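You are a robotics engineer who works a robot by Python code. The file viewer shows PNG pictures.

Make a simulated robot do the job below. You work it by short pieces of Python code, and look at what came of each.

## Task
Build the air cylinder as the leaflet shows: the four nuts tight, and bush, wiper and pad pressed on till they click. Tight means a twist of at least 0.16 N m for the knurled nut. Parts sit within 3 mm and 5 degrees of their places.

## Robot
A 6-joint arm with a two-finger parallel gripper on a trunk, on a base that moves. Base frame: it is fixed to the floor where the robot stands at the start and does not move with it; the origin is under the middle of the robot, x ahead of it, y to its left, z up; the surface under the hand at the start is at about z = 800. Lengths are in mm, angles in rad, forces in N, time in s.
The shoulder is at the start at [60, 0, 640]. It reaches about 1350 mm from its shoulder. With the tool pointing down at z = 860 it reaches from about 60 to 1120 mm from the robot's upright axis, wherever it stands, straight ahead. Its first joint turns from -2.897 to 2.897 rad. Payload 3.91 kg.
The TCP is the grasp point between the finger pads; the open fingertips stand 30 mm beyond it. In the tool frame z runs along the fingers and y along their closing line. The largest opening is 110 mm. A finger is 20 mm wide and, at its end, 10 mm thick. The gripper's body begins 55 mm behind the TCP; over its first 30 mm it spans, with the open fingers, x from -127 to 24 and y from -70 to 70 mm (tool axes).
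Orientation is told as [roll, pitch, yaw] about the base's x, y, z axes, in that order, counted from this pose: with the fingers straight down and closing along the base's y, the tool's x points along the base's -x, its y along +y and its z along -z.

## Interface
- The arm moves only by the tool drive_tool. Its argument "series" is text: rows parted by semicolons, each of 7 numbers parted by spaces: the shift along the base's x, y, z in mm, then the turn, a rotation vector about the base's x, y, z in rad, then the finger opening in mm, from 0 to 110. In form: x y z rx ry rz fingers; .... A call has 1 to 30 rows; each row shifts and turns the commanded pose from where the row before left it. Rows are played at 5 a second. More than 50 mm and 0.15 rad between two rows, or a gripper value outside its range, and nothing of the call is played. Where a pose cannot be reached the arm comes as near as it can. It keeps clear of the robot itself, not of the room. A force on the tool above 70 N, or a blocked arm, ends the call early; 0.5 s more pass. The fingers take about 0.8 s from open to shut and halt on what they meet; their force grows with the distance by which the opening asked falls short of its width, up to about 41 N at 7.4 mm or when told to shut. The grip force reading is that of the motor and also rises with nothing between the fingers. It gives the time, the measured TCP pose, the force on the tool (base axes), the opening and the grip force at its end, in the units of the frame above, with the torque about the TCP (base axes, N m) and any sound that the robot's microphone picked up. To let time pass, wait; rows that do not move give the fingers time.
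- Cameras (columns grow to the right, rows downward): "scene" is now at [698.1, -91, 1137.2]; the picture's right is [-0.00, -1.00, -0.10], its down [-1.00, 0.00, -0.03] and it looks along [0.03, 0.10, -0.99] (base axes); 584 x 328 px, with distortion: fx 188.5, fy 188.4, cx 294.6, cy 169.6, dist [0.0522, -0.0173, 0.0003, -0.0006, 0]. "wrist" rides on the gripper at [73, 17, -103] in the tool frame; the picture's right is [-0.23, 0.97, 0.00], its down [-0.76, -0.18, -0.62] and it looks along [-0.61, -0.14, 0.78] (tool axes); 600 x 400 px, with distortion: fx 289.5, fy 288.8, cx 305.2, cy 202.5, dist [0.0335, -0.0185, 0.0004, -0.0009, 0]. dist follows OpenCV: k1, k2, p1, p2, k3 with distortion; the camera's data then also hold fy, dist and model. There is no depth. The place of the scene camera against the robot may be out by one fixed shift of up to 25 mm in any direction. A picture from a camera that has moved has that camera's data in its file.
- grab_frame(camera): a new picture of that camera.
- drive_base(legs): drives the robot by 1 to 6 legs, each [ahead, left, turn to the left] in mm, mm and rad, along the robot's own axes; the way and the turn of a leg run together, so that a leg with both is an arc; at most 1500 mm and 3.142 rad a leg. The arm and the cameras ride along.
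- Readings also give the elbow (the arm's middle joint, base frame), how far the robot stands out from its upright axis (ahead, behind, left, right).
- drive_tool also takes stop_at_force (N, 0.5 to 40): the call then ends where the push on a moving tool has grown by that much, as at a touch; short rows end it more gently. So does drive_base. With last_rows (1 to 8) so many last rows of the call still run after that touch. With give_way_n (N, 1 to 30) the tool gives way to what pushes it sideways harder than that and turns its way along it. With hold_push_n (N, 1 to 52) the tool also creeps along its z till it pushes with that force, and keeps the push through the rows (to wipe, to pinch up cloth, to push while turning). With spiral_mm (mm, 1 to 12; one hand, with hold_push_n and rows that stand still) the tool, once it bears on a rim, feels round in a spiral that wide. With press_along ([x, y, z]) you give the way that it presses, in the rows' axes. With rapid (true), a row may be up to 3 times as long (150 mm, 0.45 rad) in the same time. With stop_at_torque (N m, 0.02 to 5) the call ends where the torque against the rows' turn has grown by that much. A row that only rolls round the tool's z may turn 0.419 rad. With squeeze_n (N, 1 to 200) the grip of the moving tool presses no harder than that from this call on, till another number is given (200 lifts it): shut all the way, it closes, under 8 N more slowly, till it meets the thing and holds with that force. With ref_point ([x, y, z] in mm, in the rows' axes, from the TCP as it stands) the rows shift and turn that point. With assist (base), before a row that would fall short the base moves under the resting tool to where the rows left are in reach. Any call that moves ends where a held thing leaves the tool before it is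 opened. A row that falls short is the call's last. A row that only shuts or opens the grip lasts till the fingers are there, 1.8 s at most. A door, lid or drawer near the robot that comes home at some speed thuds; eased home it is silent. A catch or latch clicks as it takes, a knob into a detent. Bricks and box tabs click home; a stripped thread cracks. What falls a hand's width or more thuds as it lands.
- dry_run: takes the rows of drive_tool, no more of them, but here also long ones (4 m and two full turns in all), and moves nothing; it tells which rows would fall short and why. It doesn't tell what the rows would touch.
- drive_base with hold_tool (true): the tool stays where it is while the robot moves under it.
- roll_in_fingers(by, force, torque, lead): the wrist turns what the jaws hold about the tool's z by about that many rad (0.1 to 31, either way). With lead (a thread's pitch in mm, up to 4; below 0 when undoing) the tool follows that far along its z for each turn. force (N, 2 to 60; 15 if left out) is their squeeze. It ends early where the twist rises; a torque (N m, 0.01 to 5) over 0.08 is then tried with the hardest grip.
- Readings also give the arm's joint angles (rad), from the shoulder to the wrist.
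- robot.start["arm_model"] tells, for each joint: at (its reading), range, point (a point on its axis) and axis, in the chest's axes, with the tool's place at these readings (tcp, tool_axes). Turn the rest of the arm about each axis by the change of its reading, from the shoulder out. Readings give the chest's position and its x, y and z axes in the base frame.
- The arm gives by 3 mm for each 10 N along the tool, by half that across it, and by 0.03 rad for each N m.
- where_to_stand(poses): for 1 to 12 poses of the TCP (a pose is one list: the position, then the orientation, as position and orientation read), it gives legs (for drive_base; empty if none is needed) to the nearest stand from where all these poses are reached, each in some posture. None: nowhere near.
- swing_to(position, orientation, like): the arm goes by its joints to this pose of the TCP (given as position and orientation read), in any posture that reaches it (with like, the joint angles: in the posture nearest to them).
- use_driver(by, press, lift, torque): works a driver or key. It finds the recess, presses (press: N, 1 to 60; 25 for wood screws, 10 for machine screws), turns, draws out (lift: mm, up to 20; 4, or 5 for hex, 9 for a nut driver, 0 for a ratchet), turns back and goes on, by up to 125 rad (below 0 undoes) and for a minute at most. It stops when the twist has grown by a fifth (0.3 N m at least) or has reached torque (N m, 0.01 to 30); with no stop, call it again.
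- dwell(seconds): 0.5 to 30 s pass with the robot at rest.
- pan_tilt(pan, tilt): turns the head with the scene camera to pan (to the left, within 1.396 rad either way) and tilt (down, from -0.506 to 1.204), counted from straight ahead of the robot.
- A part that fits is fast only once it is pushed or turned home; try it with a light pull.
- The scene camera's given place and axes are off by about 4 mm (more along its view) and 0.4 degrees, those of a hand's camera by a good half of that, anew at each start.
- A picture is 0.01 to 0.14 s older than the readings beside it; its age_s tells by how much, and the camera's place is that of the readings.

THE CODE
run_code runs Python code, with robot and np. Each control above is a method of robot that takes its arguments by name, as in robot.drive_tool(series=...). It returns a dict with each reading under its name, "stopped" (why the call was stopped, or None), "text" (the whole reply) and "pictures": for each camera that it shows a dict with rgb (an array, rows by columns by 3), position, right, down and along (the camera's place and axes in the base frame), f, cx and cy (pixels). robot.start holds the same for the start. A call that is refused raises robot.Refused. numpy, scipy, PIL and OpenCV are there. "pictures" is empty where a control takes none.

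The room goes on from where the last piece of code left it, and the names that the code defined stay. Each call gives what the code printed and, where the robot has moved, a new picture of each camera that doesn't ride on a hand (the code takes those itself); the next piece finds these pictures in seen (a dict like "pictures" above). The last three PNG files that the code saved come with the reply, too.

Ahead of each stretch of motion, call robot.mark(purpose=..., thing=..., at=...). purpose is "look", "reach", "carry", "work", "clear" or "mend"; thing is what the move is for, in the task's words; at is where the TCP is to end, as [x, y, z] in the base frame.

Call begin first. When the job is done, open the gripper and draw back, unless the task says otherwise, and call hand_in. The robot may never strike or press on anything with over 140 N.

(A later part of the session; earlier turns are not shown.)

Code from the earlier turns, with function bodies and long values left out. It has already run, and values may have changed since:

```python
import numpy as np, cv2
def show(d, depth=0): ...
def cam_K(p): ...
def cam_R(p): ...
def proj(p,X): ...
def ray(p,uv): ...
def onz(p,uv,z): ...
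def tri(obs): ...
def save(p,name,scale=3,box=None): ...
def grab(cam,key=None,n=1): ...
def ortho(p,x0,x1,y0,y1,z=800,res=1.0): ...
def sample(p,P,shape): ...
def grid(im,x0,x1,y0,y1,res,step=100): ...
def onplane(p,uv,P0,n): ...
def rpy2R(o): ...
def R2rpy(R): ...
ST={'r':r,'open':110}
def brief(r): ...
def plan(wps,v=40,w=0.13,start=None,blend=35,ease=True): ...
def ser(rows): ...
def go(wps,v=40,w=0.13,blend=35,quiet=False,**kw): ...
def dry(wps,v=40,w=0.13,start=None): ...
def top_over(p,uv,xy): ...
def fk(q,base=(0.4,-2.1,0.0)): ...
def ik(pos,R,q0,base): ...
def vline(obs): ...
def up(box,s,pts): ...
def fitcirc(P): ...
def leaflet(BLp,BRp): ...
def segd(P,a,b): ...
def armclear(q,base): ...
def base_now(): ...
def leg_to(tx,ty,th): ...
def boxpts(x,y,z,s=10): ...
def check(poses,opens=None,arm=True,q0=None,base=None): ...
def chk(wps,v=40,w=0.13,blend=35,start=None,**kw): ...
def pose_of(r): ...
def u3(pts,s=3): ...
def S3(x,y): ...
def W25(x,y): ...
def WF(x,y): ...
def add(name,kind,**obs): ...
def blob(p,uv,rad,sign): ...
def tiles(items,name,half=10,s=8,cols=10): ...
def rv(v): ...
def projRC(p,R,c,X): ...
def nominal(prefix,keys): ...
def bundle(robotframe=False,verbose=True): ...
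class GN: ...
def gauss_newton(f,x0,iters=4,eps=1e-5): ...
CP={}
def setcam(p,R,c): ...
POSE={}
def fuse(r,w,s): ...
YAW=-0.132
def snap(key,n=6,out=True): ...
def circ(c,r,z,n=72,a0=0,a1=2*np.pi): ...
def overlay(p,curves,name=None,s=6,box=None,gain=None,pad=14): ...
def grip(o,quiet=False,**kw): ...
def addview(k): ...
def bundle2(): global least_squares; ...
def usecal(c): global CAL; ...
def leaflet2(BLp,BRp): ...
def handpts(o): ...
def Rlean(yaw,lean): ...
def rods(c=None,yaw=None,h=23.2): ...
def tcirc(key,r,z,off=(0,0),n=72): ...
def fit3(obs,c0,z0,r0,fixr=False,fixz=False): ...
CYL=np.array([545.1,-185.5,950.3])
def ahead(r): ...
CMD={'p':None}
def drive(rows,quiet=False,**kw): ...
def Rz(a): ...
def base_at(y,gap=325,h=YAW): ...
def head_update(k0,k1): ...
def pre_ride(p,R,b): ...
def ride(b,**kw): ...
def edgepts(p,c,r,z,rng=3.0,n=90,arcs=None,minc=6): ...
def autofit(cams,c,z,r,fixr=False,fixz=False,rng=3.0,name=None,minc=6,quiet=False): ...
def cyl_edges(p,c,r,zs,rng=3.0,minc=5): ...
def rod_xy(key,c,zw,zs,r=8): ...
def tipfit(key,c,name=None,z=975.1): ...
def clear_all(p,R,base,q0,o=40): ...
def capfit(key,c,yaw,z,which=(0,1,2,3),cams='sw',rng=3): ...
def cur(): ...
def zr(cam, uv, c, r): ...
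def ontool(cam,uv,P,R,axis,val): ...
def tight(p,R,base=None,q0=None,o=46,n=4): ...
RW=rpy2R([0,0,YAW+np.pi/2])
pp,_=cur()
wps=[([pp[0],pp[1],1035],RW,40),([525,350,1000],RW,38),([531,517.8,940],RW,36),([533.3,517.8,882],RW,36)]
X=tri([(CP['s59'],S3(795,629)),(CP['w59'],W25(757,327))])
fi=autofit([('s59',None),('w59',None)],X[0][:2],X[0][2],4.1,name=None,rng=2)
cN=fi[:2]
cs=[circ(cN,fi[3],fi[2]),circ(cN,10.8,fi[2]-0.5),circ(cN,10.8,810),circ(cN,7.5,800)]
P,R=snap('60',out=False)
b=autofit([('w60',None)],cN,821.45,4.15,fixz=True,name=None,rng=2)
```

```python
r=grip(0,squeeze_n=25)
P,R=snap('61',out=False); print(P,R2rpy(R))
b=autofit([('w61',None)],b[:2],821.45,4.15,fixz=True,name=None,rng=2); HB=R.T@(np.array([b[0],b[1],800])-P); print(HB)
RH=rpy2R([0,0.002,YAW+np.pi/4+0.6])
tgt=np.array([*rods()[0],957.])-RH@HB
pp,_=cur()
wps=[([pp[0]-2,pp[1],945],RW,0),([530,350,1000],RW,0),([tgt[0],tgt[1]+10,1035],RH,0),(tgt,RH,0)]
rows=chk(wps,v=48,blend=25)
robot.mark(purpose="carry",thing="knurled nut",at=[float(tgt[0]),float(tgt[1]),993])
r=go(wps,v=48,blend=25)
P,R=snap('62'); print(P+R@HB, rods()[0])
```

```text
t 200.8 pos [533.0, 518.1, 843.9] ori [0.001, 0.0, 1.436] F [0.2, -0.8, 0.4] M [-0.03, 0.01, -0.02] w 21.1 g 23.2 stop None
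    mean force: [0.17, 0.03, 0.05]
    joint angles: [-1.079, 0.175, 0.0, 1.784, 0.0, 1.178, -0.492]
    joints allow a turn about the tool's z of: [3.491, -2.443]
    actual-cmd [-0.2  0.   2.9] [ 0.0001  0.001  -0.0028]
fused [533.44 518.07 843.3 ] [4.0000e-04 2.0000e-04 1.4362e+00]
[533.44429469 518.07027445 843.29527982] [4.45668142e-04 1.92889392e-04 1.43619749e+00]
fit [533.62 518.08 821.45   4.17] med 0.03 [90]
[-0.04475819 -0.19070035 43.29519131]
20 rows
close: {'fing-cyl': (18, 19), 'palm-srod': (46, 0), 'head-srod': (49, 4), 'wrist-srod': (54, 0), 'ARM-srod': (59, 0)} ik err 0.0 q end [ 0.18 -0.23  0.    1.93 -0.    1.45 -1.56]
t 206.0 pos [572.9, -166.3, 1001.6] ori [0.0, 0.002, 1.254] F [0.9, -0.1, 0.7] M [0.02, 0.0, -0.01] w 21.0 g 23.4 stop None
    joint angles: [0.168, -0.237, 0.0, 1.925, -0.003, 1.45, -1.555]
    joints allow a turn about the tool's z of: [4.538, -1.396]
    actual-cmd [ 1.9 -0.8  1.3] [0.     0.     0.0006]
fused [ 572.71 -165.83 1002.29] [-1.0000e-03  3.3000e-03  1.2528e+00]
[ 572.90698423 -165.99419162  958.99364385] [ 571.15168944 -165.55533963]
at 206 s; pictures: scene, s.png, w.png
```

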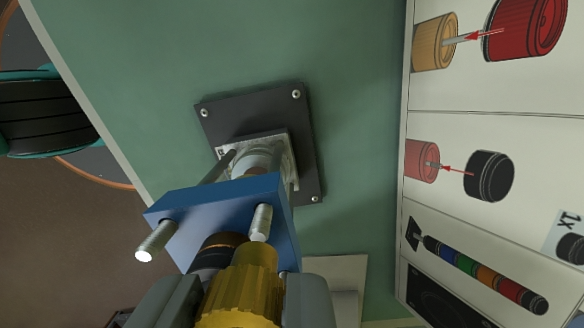

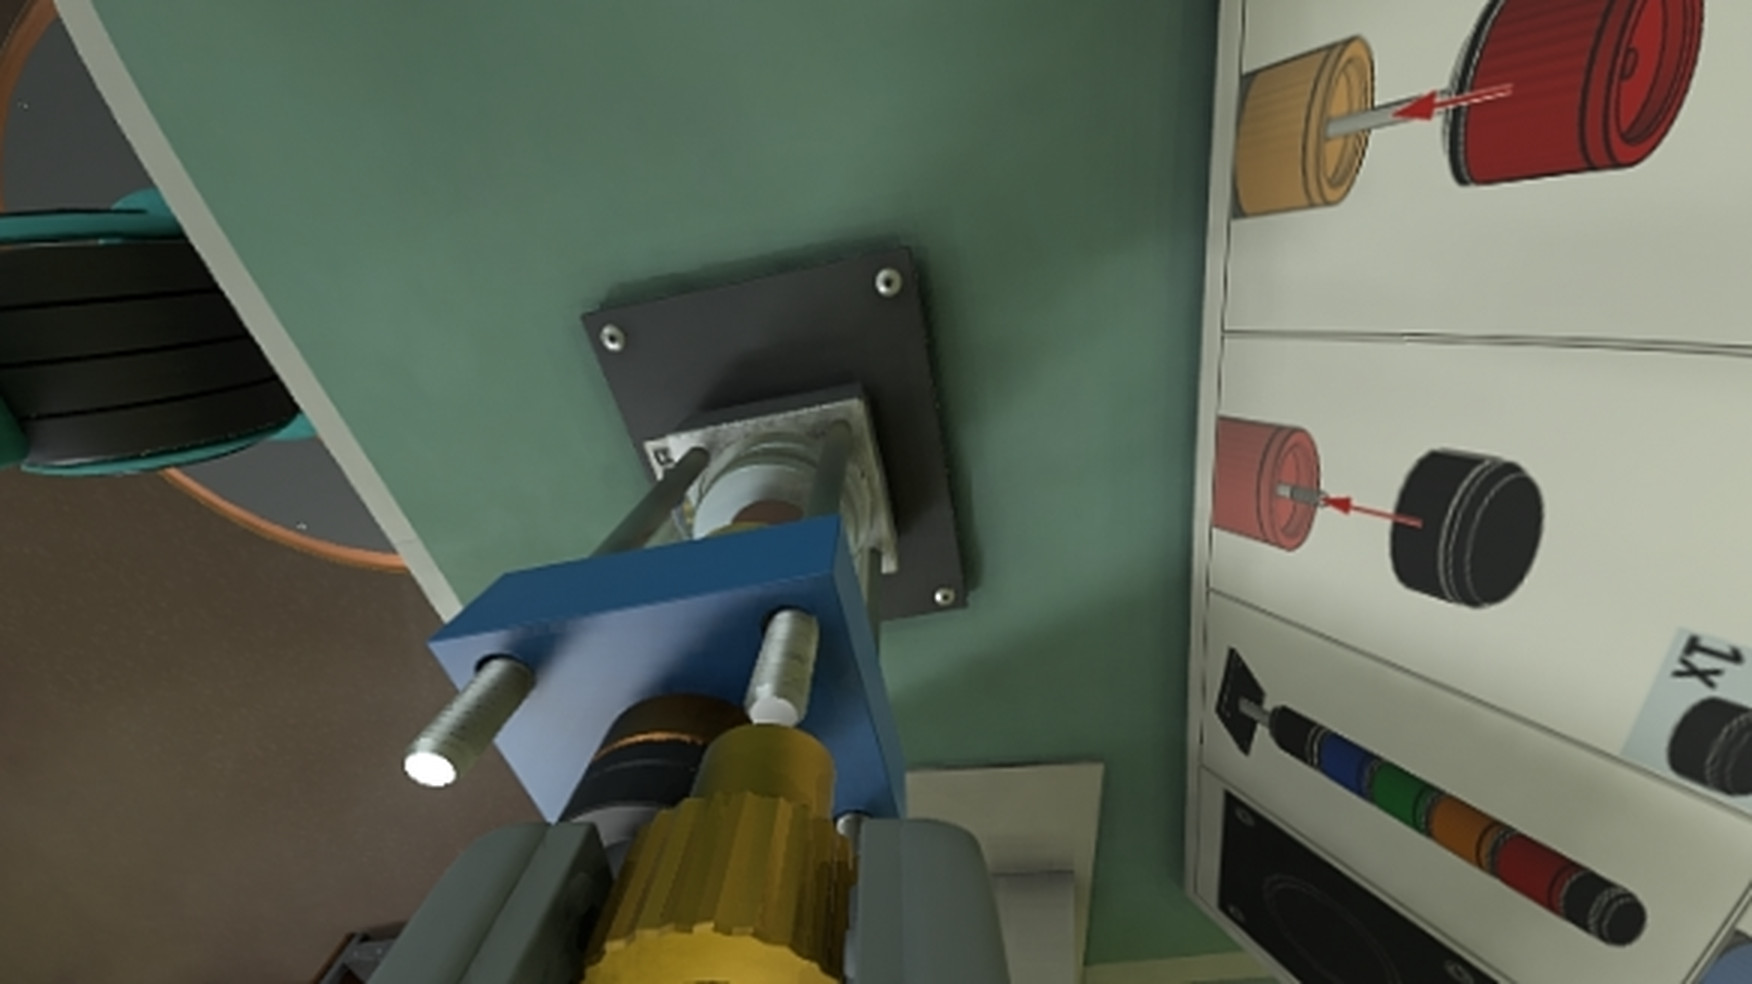

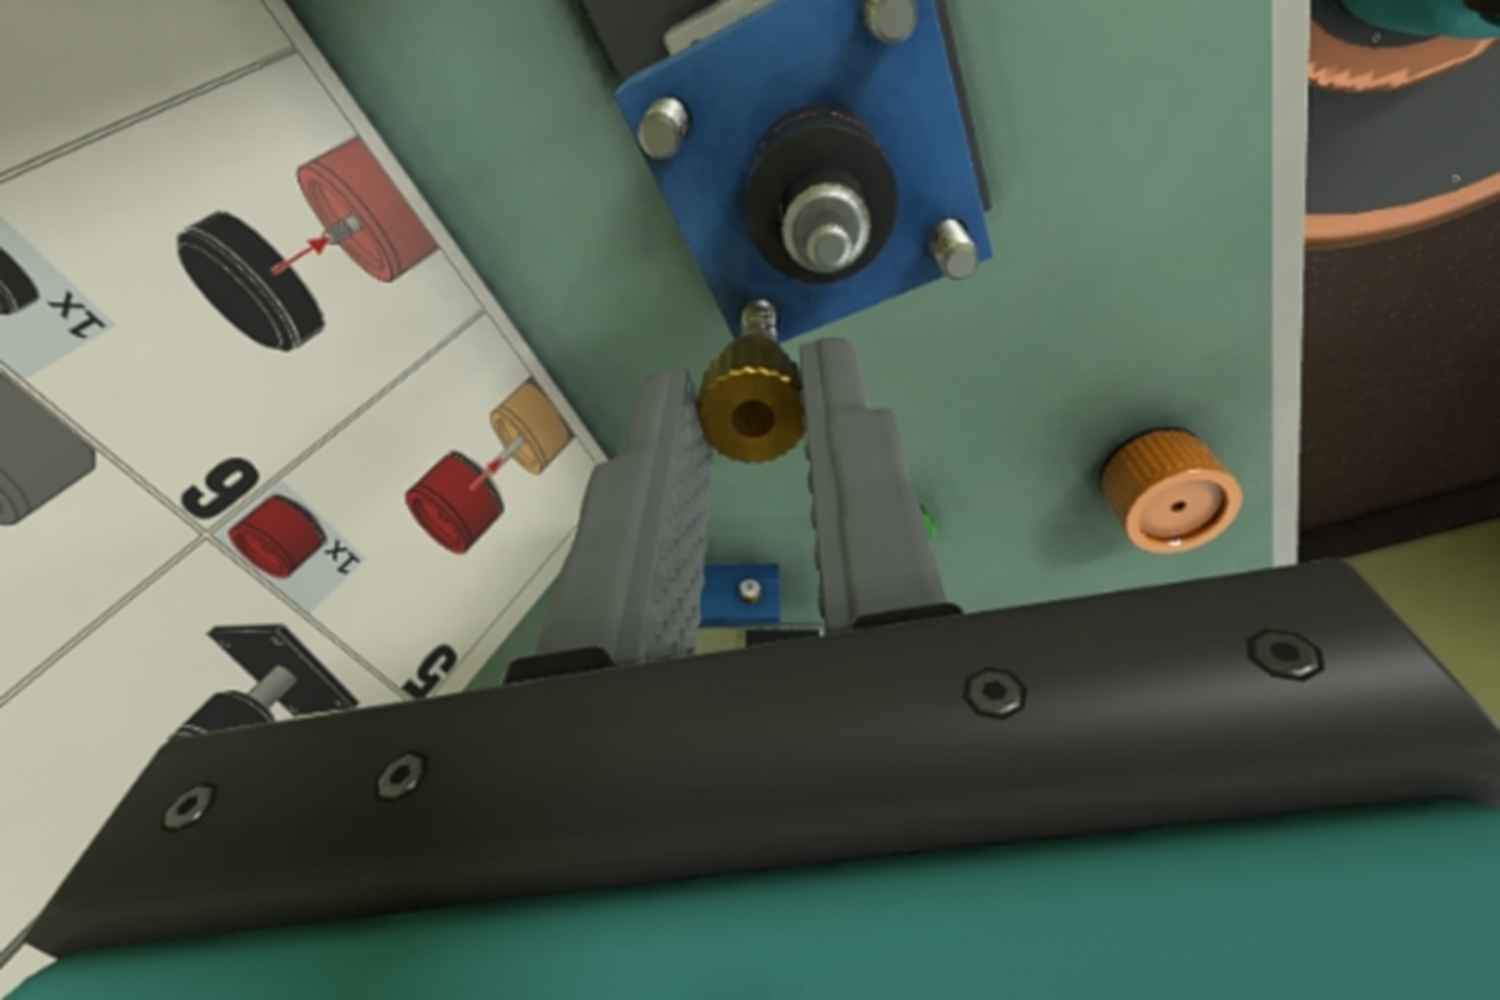

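```python
def tipsoff(key,which):
    out=[]
    for cam,k in which:
        c=np.array(rods()[k])
        f_=autofit([(cam+key,None)],c,950.3,2.9,fixz=True,fixr=True,quiet=True,rng=2.0)
        out.append(f_[:2]-c); print(cam,k,np.round(out[-1],2))
    return np.array(out)
o_=tipsoff('62',[('s',0),('s',2),('w',1),('w',2)])
nb=P+R@HB
cs=[circ(rods()[0],2.9,950.3),circ(rods()[0],4,949.2),circ(nb[:2],7.5,nb[2]),circ(nb[:2],10.75,nb[2]+10.5),circ(nb[:2],10.75,nb[2]+21.4)]
overlay(CP['s62'],cs,'a.png',None)
fw=autofit([('w62',None)],CYL[:2],954,15,fixr=True,name='b.png',minc=3)
```

```text
s 0 [-0.06 -0.93]
s 2 [-0.41 -1.04]
w 1 [0.65 0.09]
w 2 [ 0.35 -0.65]
a.png box (178, 211, 301, 328) s 9
fit [ 545.58 -184.61  950.33   15.  ] med 0.12 [90]
at 206 s; pictures: a.png, b.png
```

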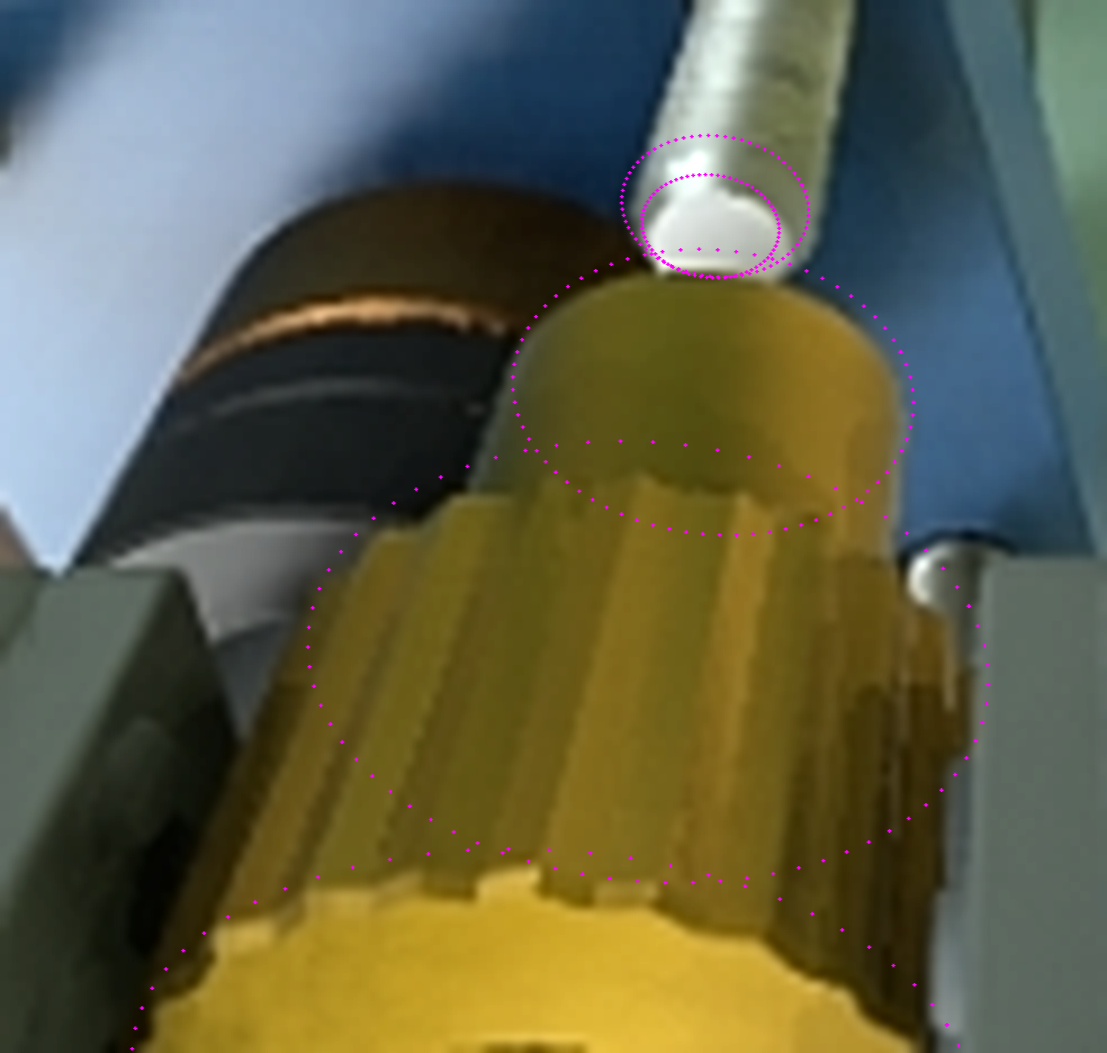

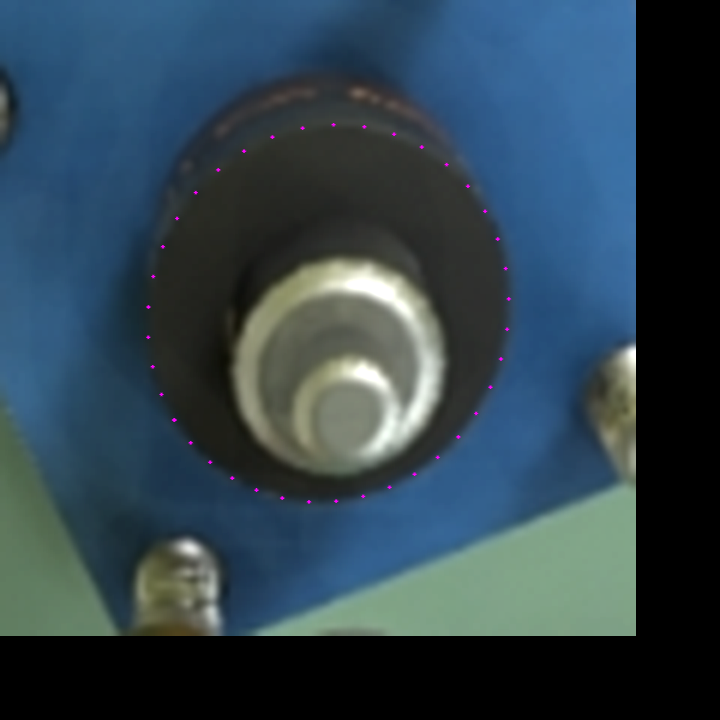

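```python
r=drive([[-0.7,0,-2,0,0,0,0],[0,0,-2,0,0,0,0],[0,0,-1.5,0,0,0,0]],stop_at_force=4)
P,R=snap('63',out=False); print(P+R@HB,R2rpy(R))
o_=tipsoff('63',[('s',2),('w',1),('w',2)])
nb=P+R@HB
cs=[circ(rods()[0],4,949.2),circ(rods()[0],4,940),circ(nb[:2],7.5,nb[2]),circ(nb[:2],10.75,nb[2]+10.5)]
overlay(CP['s63'],cs,'a.png',None)
```

```text
t 207.0 pos [571.9, -165.7, 996.4] ori [0.0, 0.001, 1.254] F [0.1, -0.1, -0.6] M [-0.05, 0.01, 0.0] w 21.0 g 23.1 stop None
    joint angles: [0.168, -0.237, 0.0, 1.937, -0.002, 1.44, -1.555]
    joints allow a turn about the tool's z of: [4.538, -1.396]
    actual-cmd [ 1.6 -0.2  1.6] [ 0.001  -0.0003  0.0006]
fused [ 571.98 -165.15  996.49] [-0.0015  0.0026  1.2525]
[ 572.19712342 -165.29320883  953.19976578] [-0.00152259  0.00264397  1.25246582]
s 2 [-0.46 -1.09]
w 1 [-1.19 -0.08]
w 2 [ 0.57 -0.38]
a.png box (197, 206, 301, 322) s 9
at 207 s; pictures: scene, a.png
```

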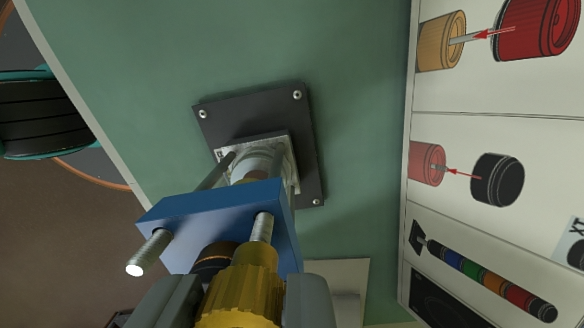

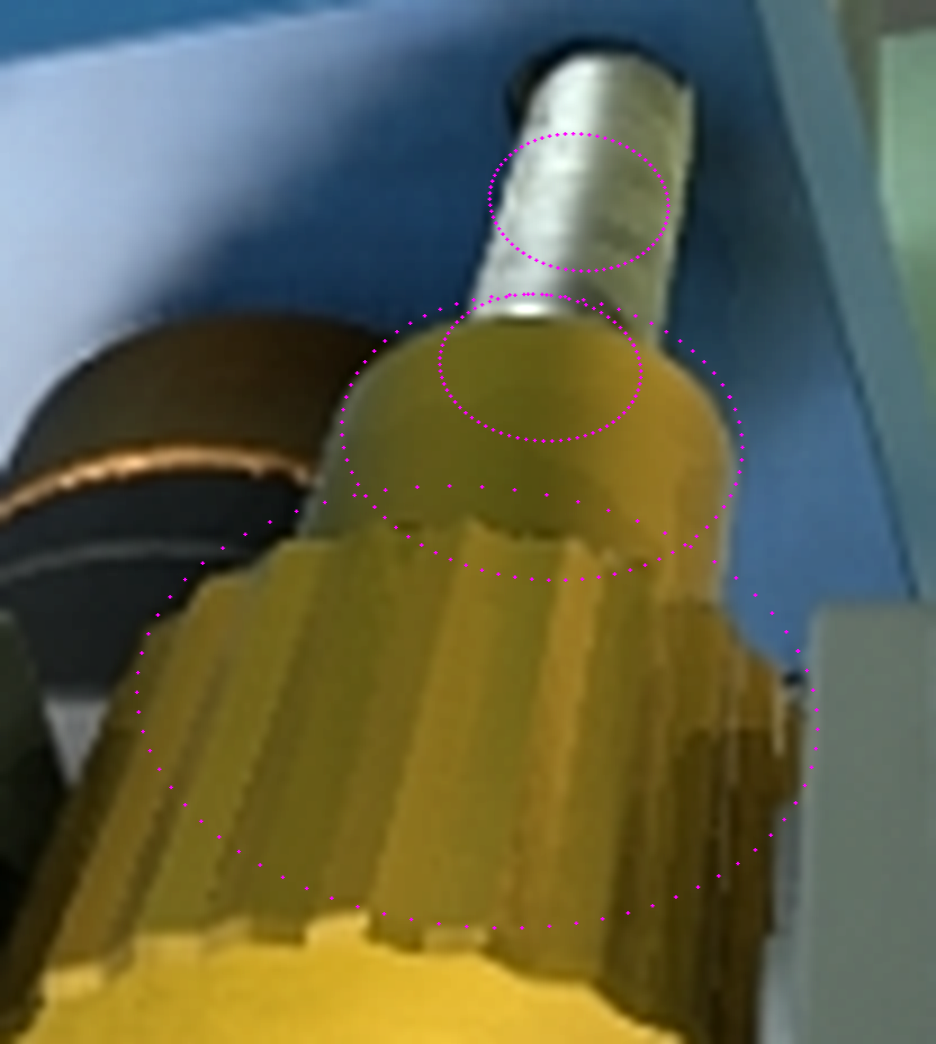

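```python
r=drive([[0,0,-1.2,0,0,0,0]]*2+[[0,0,-1.0,0,0,-0.03,0]]*10,stop_at_force=5)
P,R=snap('64'); print(P+R@HB,R2rpy(R))
```

```text
t 210.1 pos [570.2, -164.9, 986.4] ori [-0.002, -0.003, 0.98] F [2.4, 1.5, 1.6] M [0.06, -0.09, 0.01] w 21.0 g 24.0 stop stopped in row 12: the force on the tool changed by as much as was asked; the commanded pose now lies on the row's line, as far along as the tool got
    joint angles: [0.171, -0.239, 0.0, 1.957, 0.002, 1.417, -1.288]
    joints allow a turn about the tool's z of: [4.189, -1.571]
    stopped in row 12: the force on the tool changed by as much as was asked; the commanded pose now lies on the row's line, as far along as the tool got
fused [ 570.86 -165.86  986.66] [-0.0031 -0.0023  0.9811]
[ 571.21286008 -165.91694313  943.36749783] [-0.00310039 -0.00226761  0.98105202]
at 210 s; pictures: scene, s.png, w.png
```

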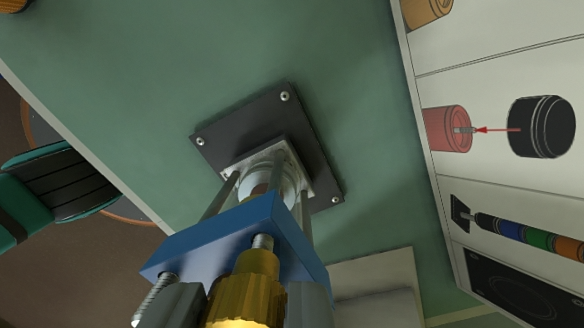

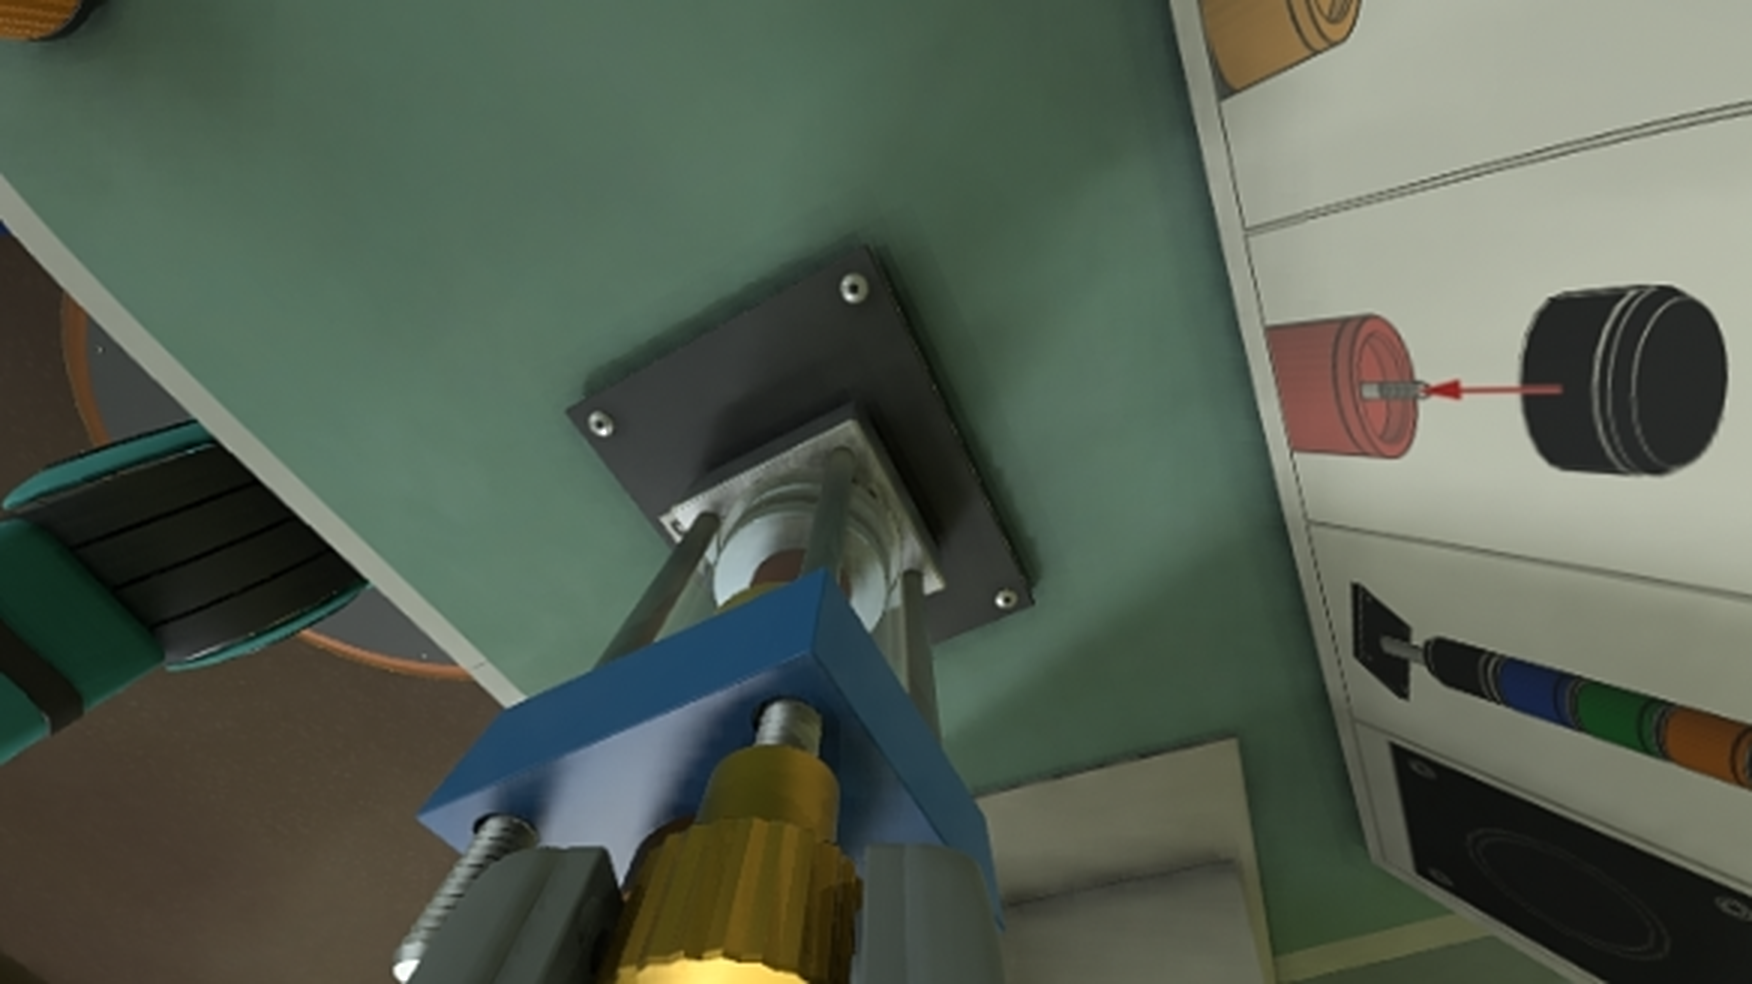

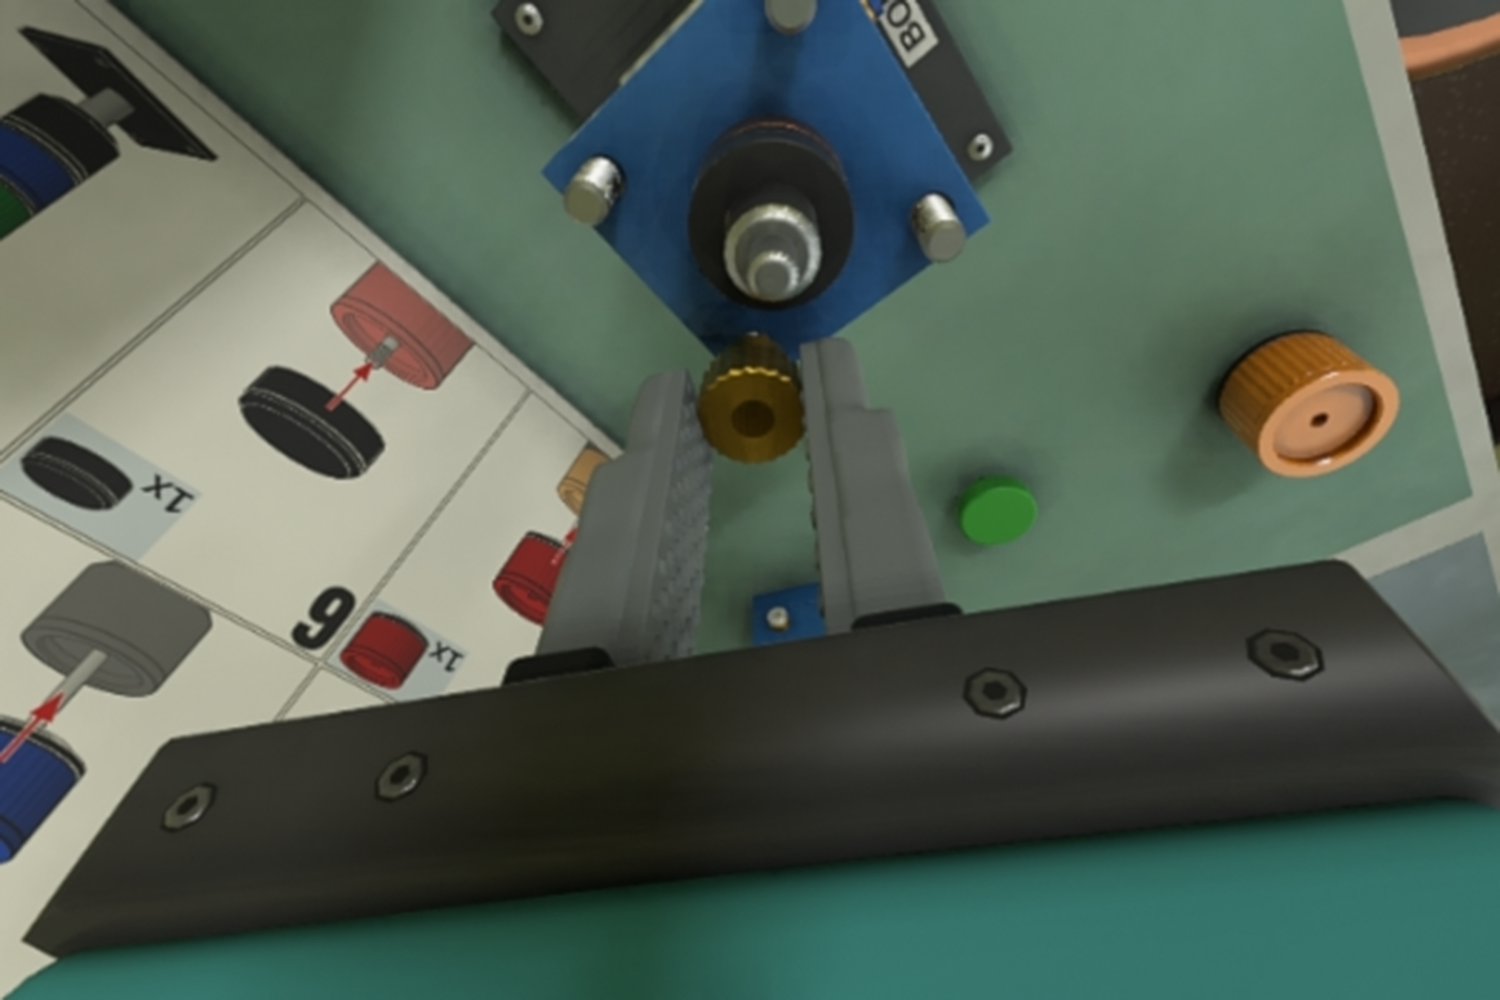

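```python
def yaw_cmd():
    return R2rpy(cur()[1])[2]
def rollrows(d,o,step=0.41):
    n=int(np.ceil(abs(d)/step)); ax=-cur()[1][:,2]   # up along the tool
    return [[0,0,0,*(ax*d/n),o] for _ in range(n)]
CMD['p']=np.array([570.3,-165.6,986.6]); CMD['R']=rpy2R([0,0.002,0.981])
YC=YAW+np.pi/4
print(rollrows(-0.9,0))
def stroke_rows(y0,hi,lo,shut,opn,dz=0):
    rows=rollrows(lo-y0,shut)+[[0,0,0,0,0,0,opn]]+rollrows(hi-lo,opn)
    if dz: rows.append([0,0,-dz,0,0,0,opn])
    return rows
rows=stroke_rows(0.981,YC+0.6,YC-0.6,0,27)
try:
    print(robot.dry_run(series=ser(rows))['text'][:300])
    t_=[list(x_) for x_ in rows]; t_[0][2]=-0.08
    print(robot.dry_run(series=ser(t_))['text'][:300])
except Exception as e: print(e)
print(ser(rows))
```

```text
[[0, 0, 0, np.float64(-0.00033371484013707095), np.float64(-0.0004986320541968248), np.float64(-0.29999940000020003), 0], [0, 0, 0, np.float64(-0.00033371484013707095), np.float64(-0.0004986320541968248), np.float64(-0.29999940000020003), 0], [0, 0, 0, np.float64(-0.00033371484013707095), np.float64(-0.0004986320541968248), np.float64(-0.29999940000020003), 0]]
every row is in reach
every row is in reach
0.00 0.00 0.00 -0.00034 -0.00051 -0.30920 0.0; 0.00 0.00 0.00 -0.00034 -0.00051 -0.30920 0.0; 0.00 0.00 0.00 -0.00034 -0.00051 -0.30920 0.0; 0.00 0.00 0.00 0.00000 0.00000 0.00000 27.0; 0.00 0.00 0.00 0.00044 0.00066 0.40000 27.0; 0.00 0.00 0.00 0.00044 0.00066 0.40000 27.0; 0.00 0.00 0.00 0.00044 0.00066 0.40000 27.0
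at 210 s; pictures: scene
```

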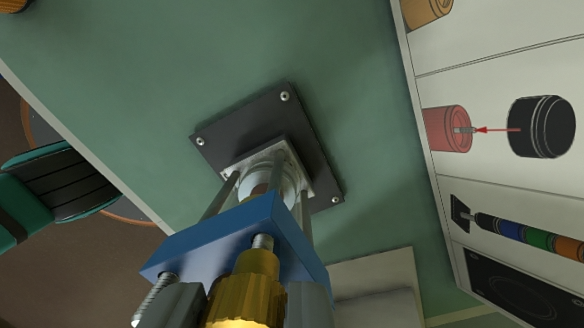

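```python
robot.mark(purpose="work",thing="knurled nut",at=[571,-165.6,977.5])
t_=[list(x_) for x_ in rows]
for x_ in t_[:3]: x_[2]=-0.15
try:
    r=drive(t_,stop_at_torque=0.12)
except robot.Refused as e:
    print('refused',e); r=drive(rows,stop_at_torque=0.12)
P,R=snap('65'); 
def nutfit(key,k,z0,cams='w'):
    c=np.array(rods()[k])
    f_=autofit([(cam+key,None) for cam in cams],c,z0,4.17,fixr=True,quiet=True,rng=2)
    return f_
print(nutfit('65',0,964.8))
```

```text
t 212.2 pos [570.5, -164.6, 986.4] ori [-0.003, 0.002, 1.257] F [0.1, -0.4, -0.6] M [-0.01, -0.03, -0.03] w 27.0 g 0.0 stop None
    joint angles: [0.169, -0.239, 0.0, 1.958, -0.002, 1.417, -1.562]
    joints allow a turn about the tool's z of: [4.538, -1.396]
    actual-cmd [0.2 1.  0.2] [-0.0012 -0.0033  0.0036]
fused [ 571.5  -165.27  985.57] [-0.0032  0.0021  1.2581]
[ 572.31577139 -165.60463569  960.23504148    4.17      ]
at 212 s; pictures: scene, s.png, w.png
```

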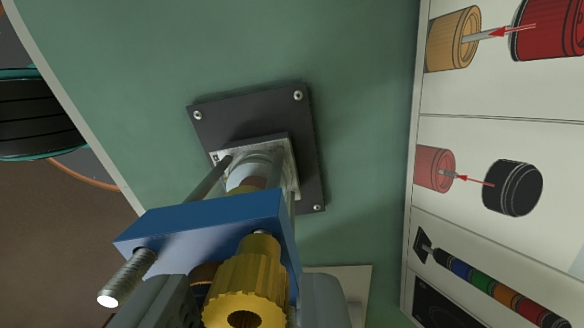

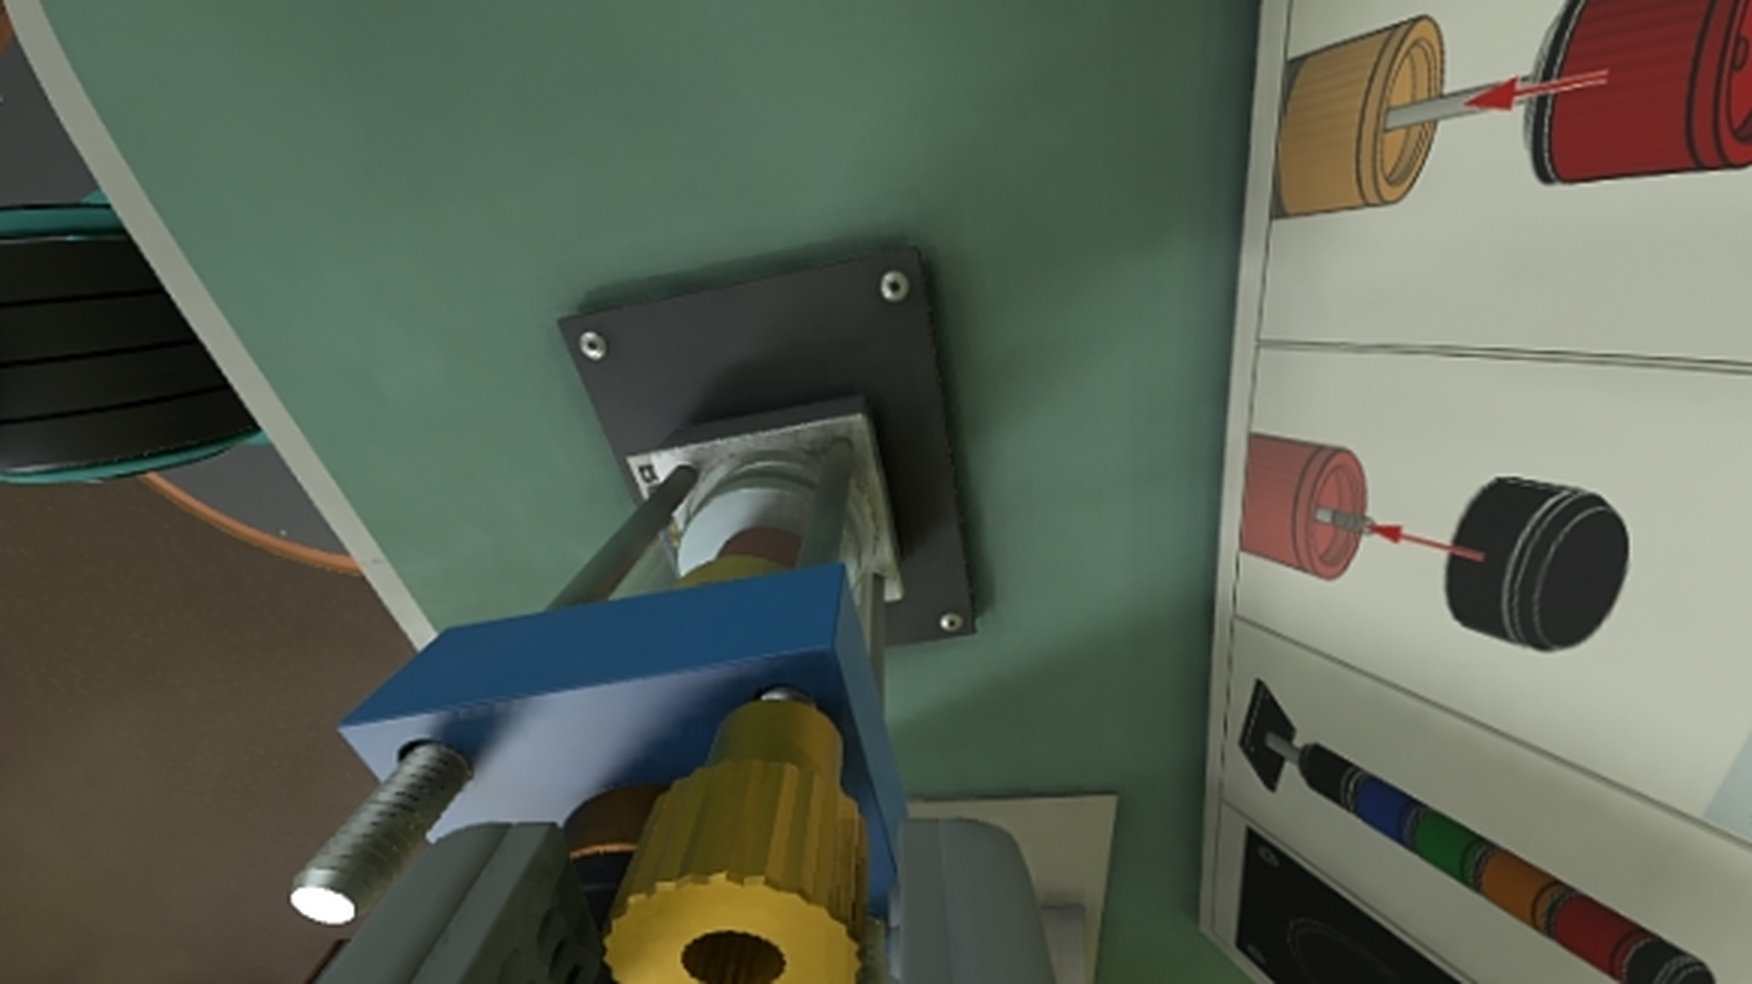

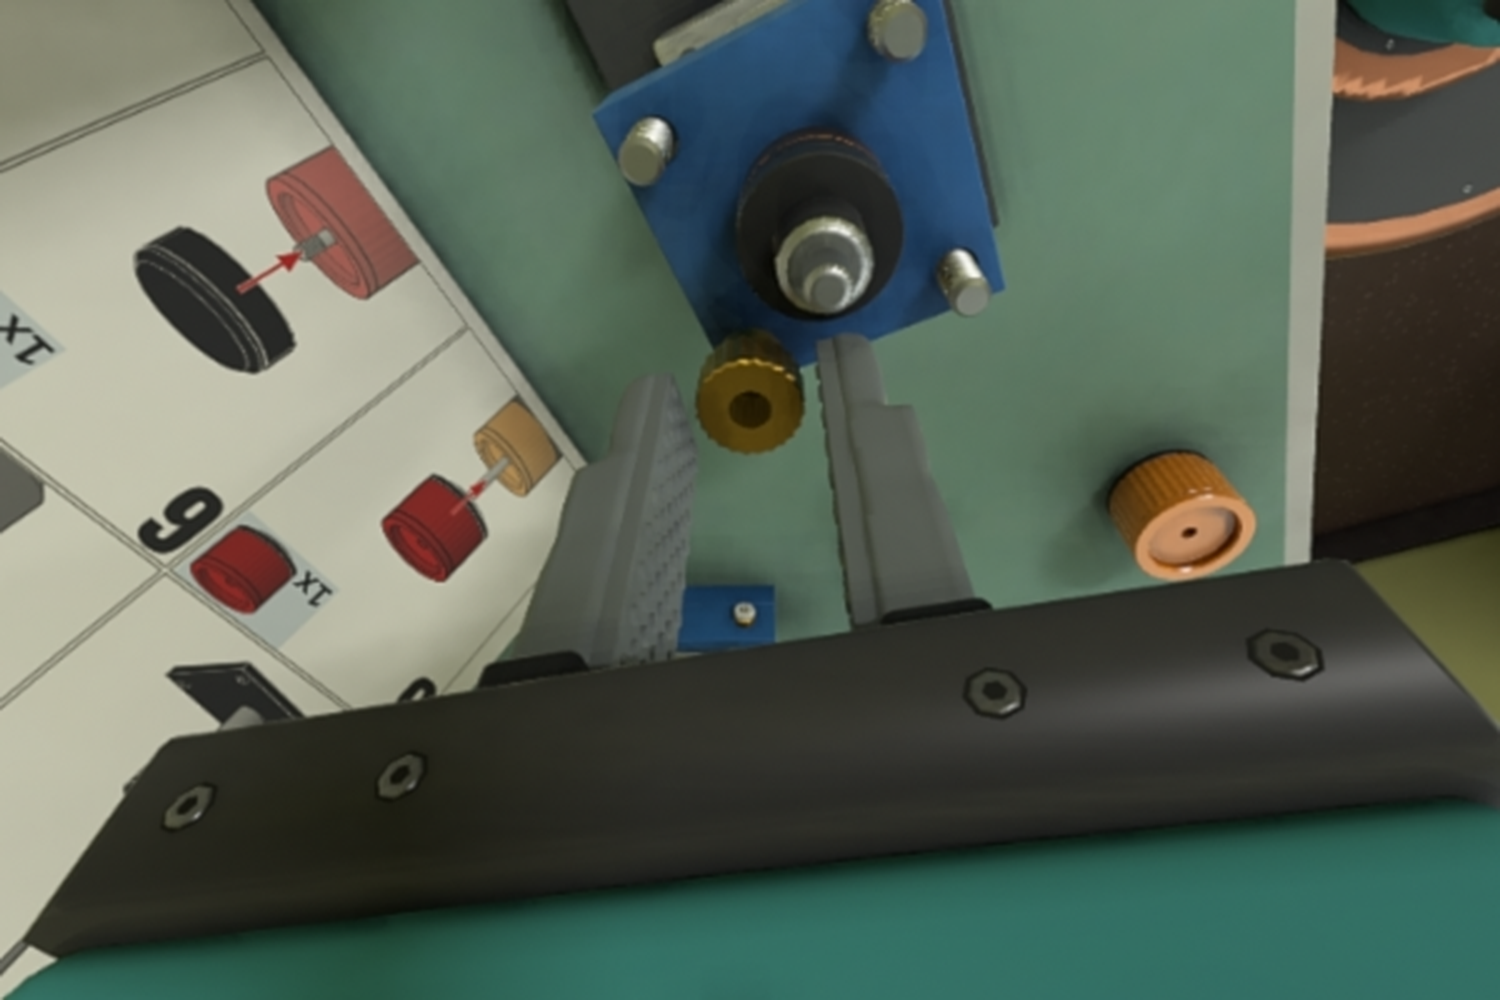

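```python
def nutfit(key,k,z0,cams='sw',name=None):
    c=np.array(rods()[k])
    f_=autofit([(cam+key,None) for cam in cams],c,z0,4.17,fixr=True,quiet=True,rng=2.5,name=name)
    Pk,Rk=POSE[key][:2]
    return np.round(f_[:3],2), np.round(Rk.T@(f_[:3]-Pk),2)
print(tri([(CP['s65'],S3(733,957)),(CP['w65'],W25(750,409))]))
print(nutfit('65',0,960.3,name='a.png'))
# gap under the nut, from the scene picture
print(zr(CP['s65'],S3(783,700),np.array(rods()[0]),7.5) if False else '')
def zr(cam,uv,c,r,lo=925,hi=975):
    zs=np.arange(lo,hi,0.1); d=[np.linalg.norm(onz(cam,uv,z)[0][:2]-c)-r for z in zs]
    d=np.array(d); i=np.where(np.sign(d[1:])!=np.sign(d[:-1]))[0]; return zs[i]
print(zr(CP['s65'],S3(783,700),np.array([571.3,-166.2]),7.3))
```

```text
(array([ 571.95890107, -165.88352539,  960.66082828]), [0.1, 0.1])
(array([ 572.02, -165.93,  960.95]), array([ 0.41, -0.62, 24.62]))

[938.8]
at 212 s; pictures: a.png
```

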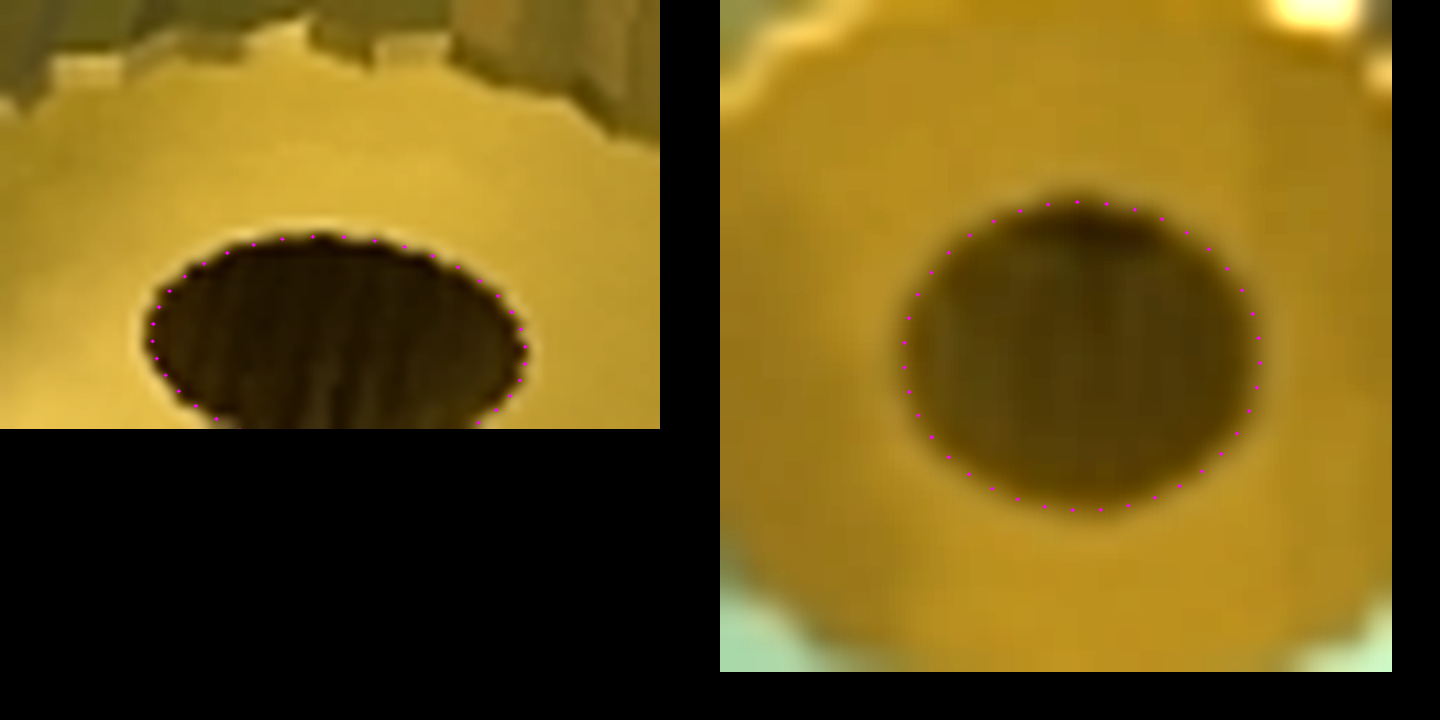

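```python
A_=0.54
def strokes(n,yc,shut=18.2,opn=27,lead=0.215,pre=None,**kw):
    rows=list(pre) if pre else []
    for i in range(n):
        f=rollrows(-2*A_,shut)
        for x_ in f: x_[2]=-lead/len(f)
        rows+=[[0,0,0,0,0,0,shut]]+f+[[0,0,0,0,0,0,opn]]+rollrows(2*A_,opn)
    return drive(rows,**kw)
d=YC+A_-yaw_cmd()
r=strokes(3,YC,lead=0.3,pre=[[0.5,-0.4,-1.7,0,0,d,27],[0,0,-1.7,0,0,0,27]],stop_at_torque=0.12,squeeze_n=200)
P,R=snap('66',out=False); print(P,R2rpy(R)); print(nutfit('66',0,960.3))
save(CP['s66'],'s.png',3)
```

```text
t 220.5 pos [570.1, -164.9, 981.2] ori [-0.002, 0.004, 1.197] F [-0.1, 0.7, -0.7] M [-0.02, 0.03, -0.04] w 26.7 g 0.0 stop None
    joint angles: [0.168, -0.236, 0.0, 1.962, -0.003, 1.414, -1.497]
    joints allow a turn about the tool's z of: [4.363, -1.396]
    actual-cmd [-0.7  1.1 -0.6] [-0.0029 -0.0016  0.0036]
fused [ 570.82 -165.33  981.55] [-3.0000e-04  4.4000e-03  1.1964e+00]
[ 570.81864328 -165.328436    981.54542453] [-2.92729115e-04  4.43002165e-03  1.19638010e+00]
(array([ 571.39, -166.12,  959.53]), array([ 0.43, -0.81, 22.02]))
at 220 s; pictures: scene, s.png
```

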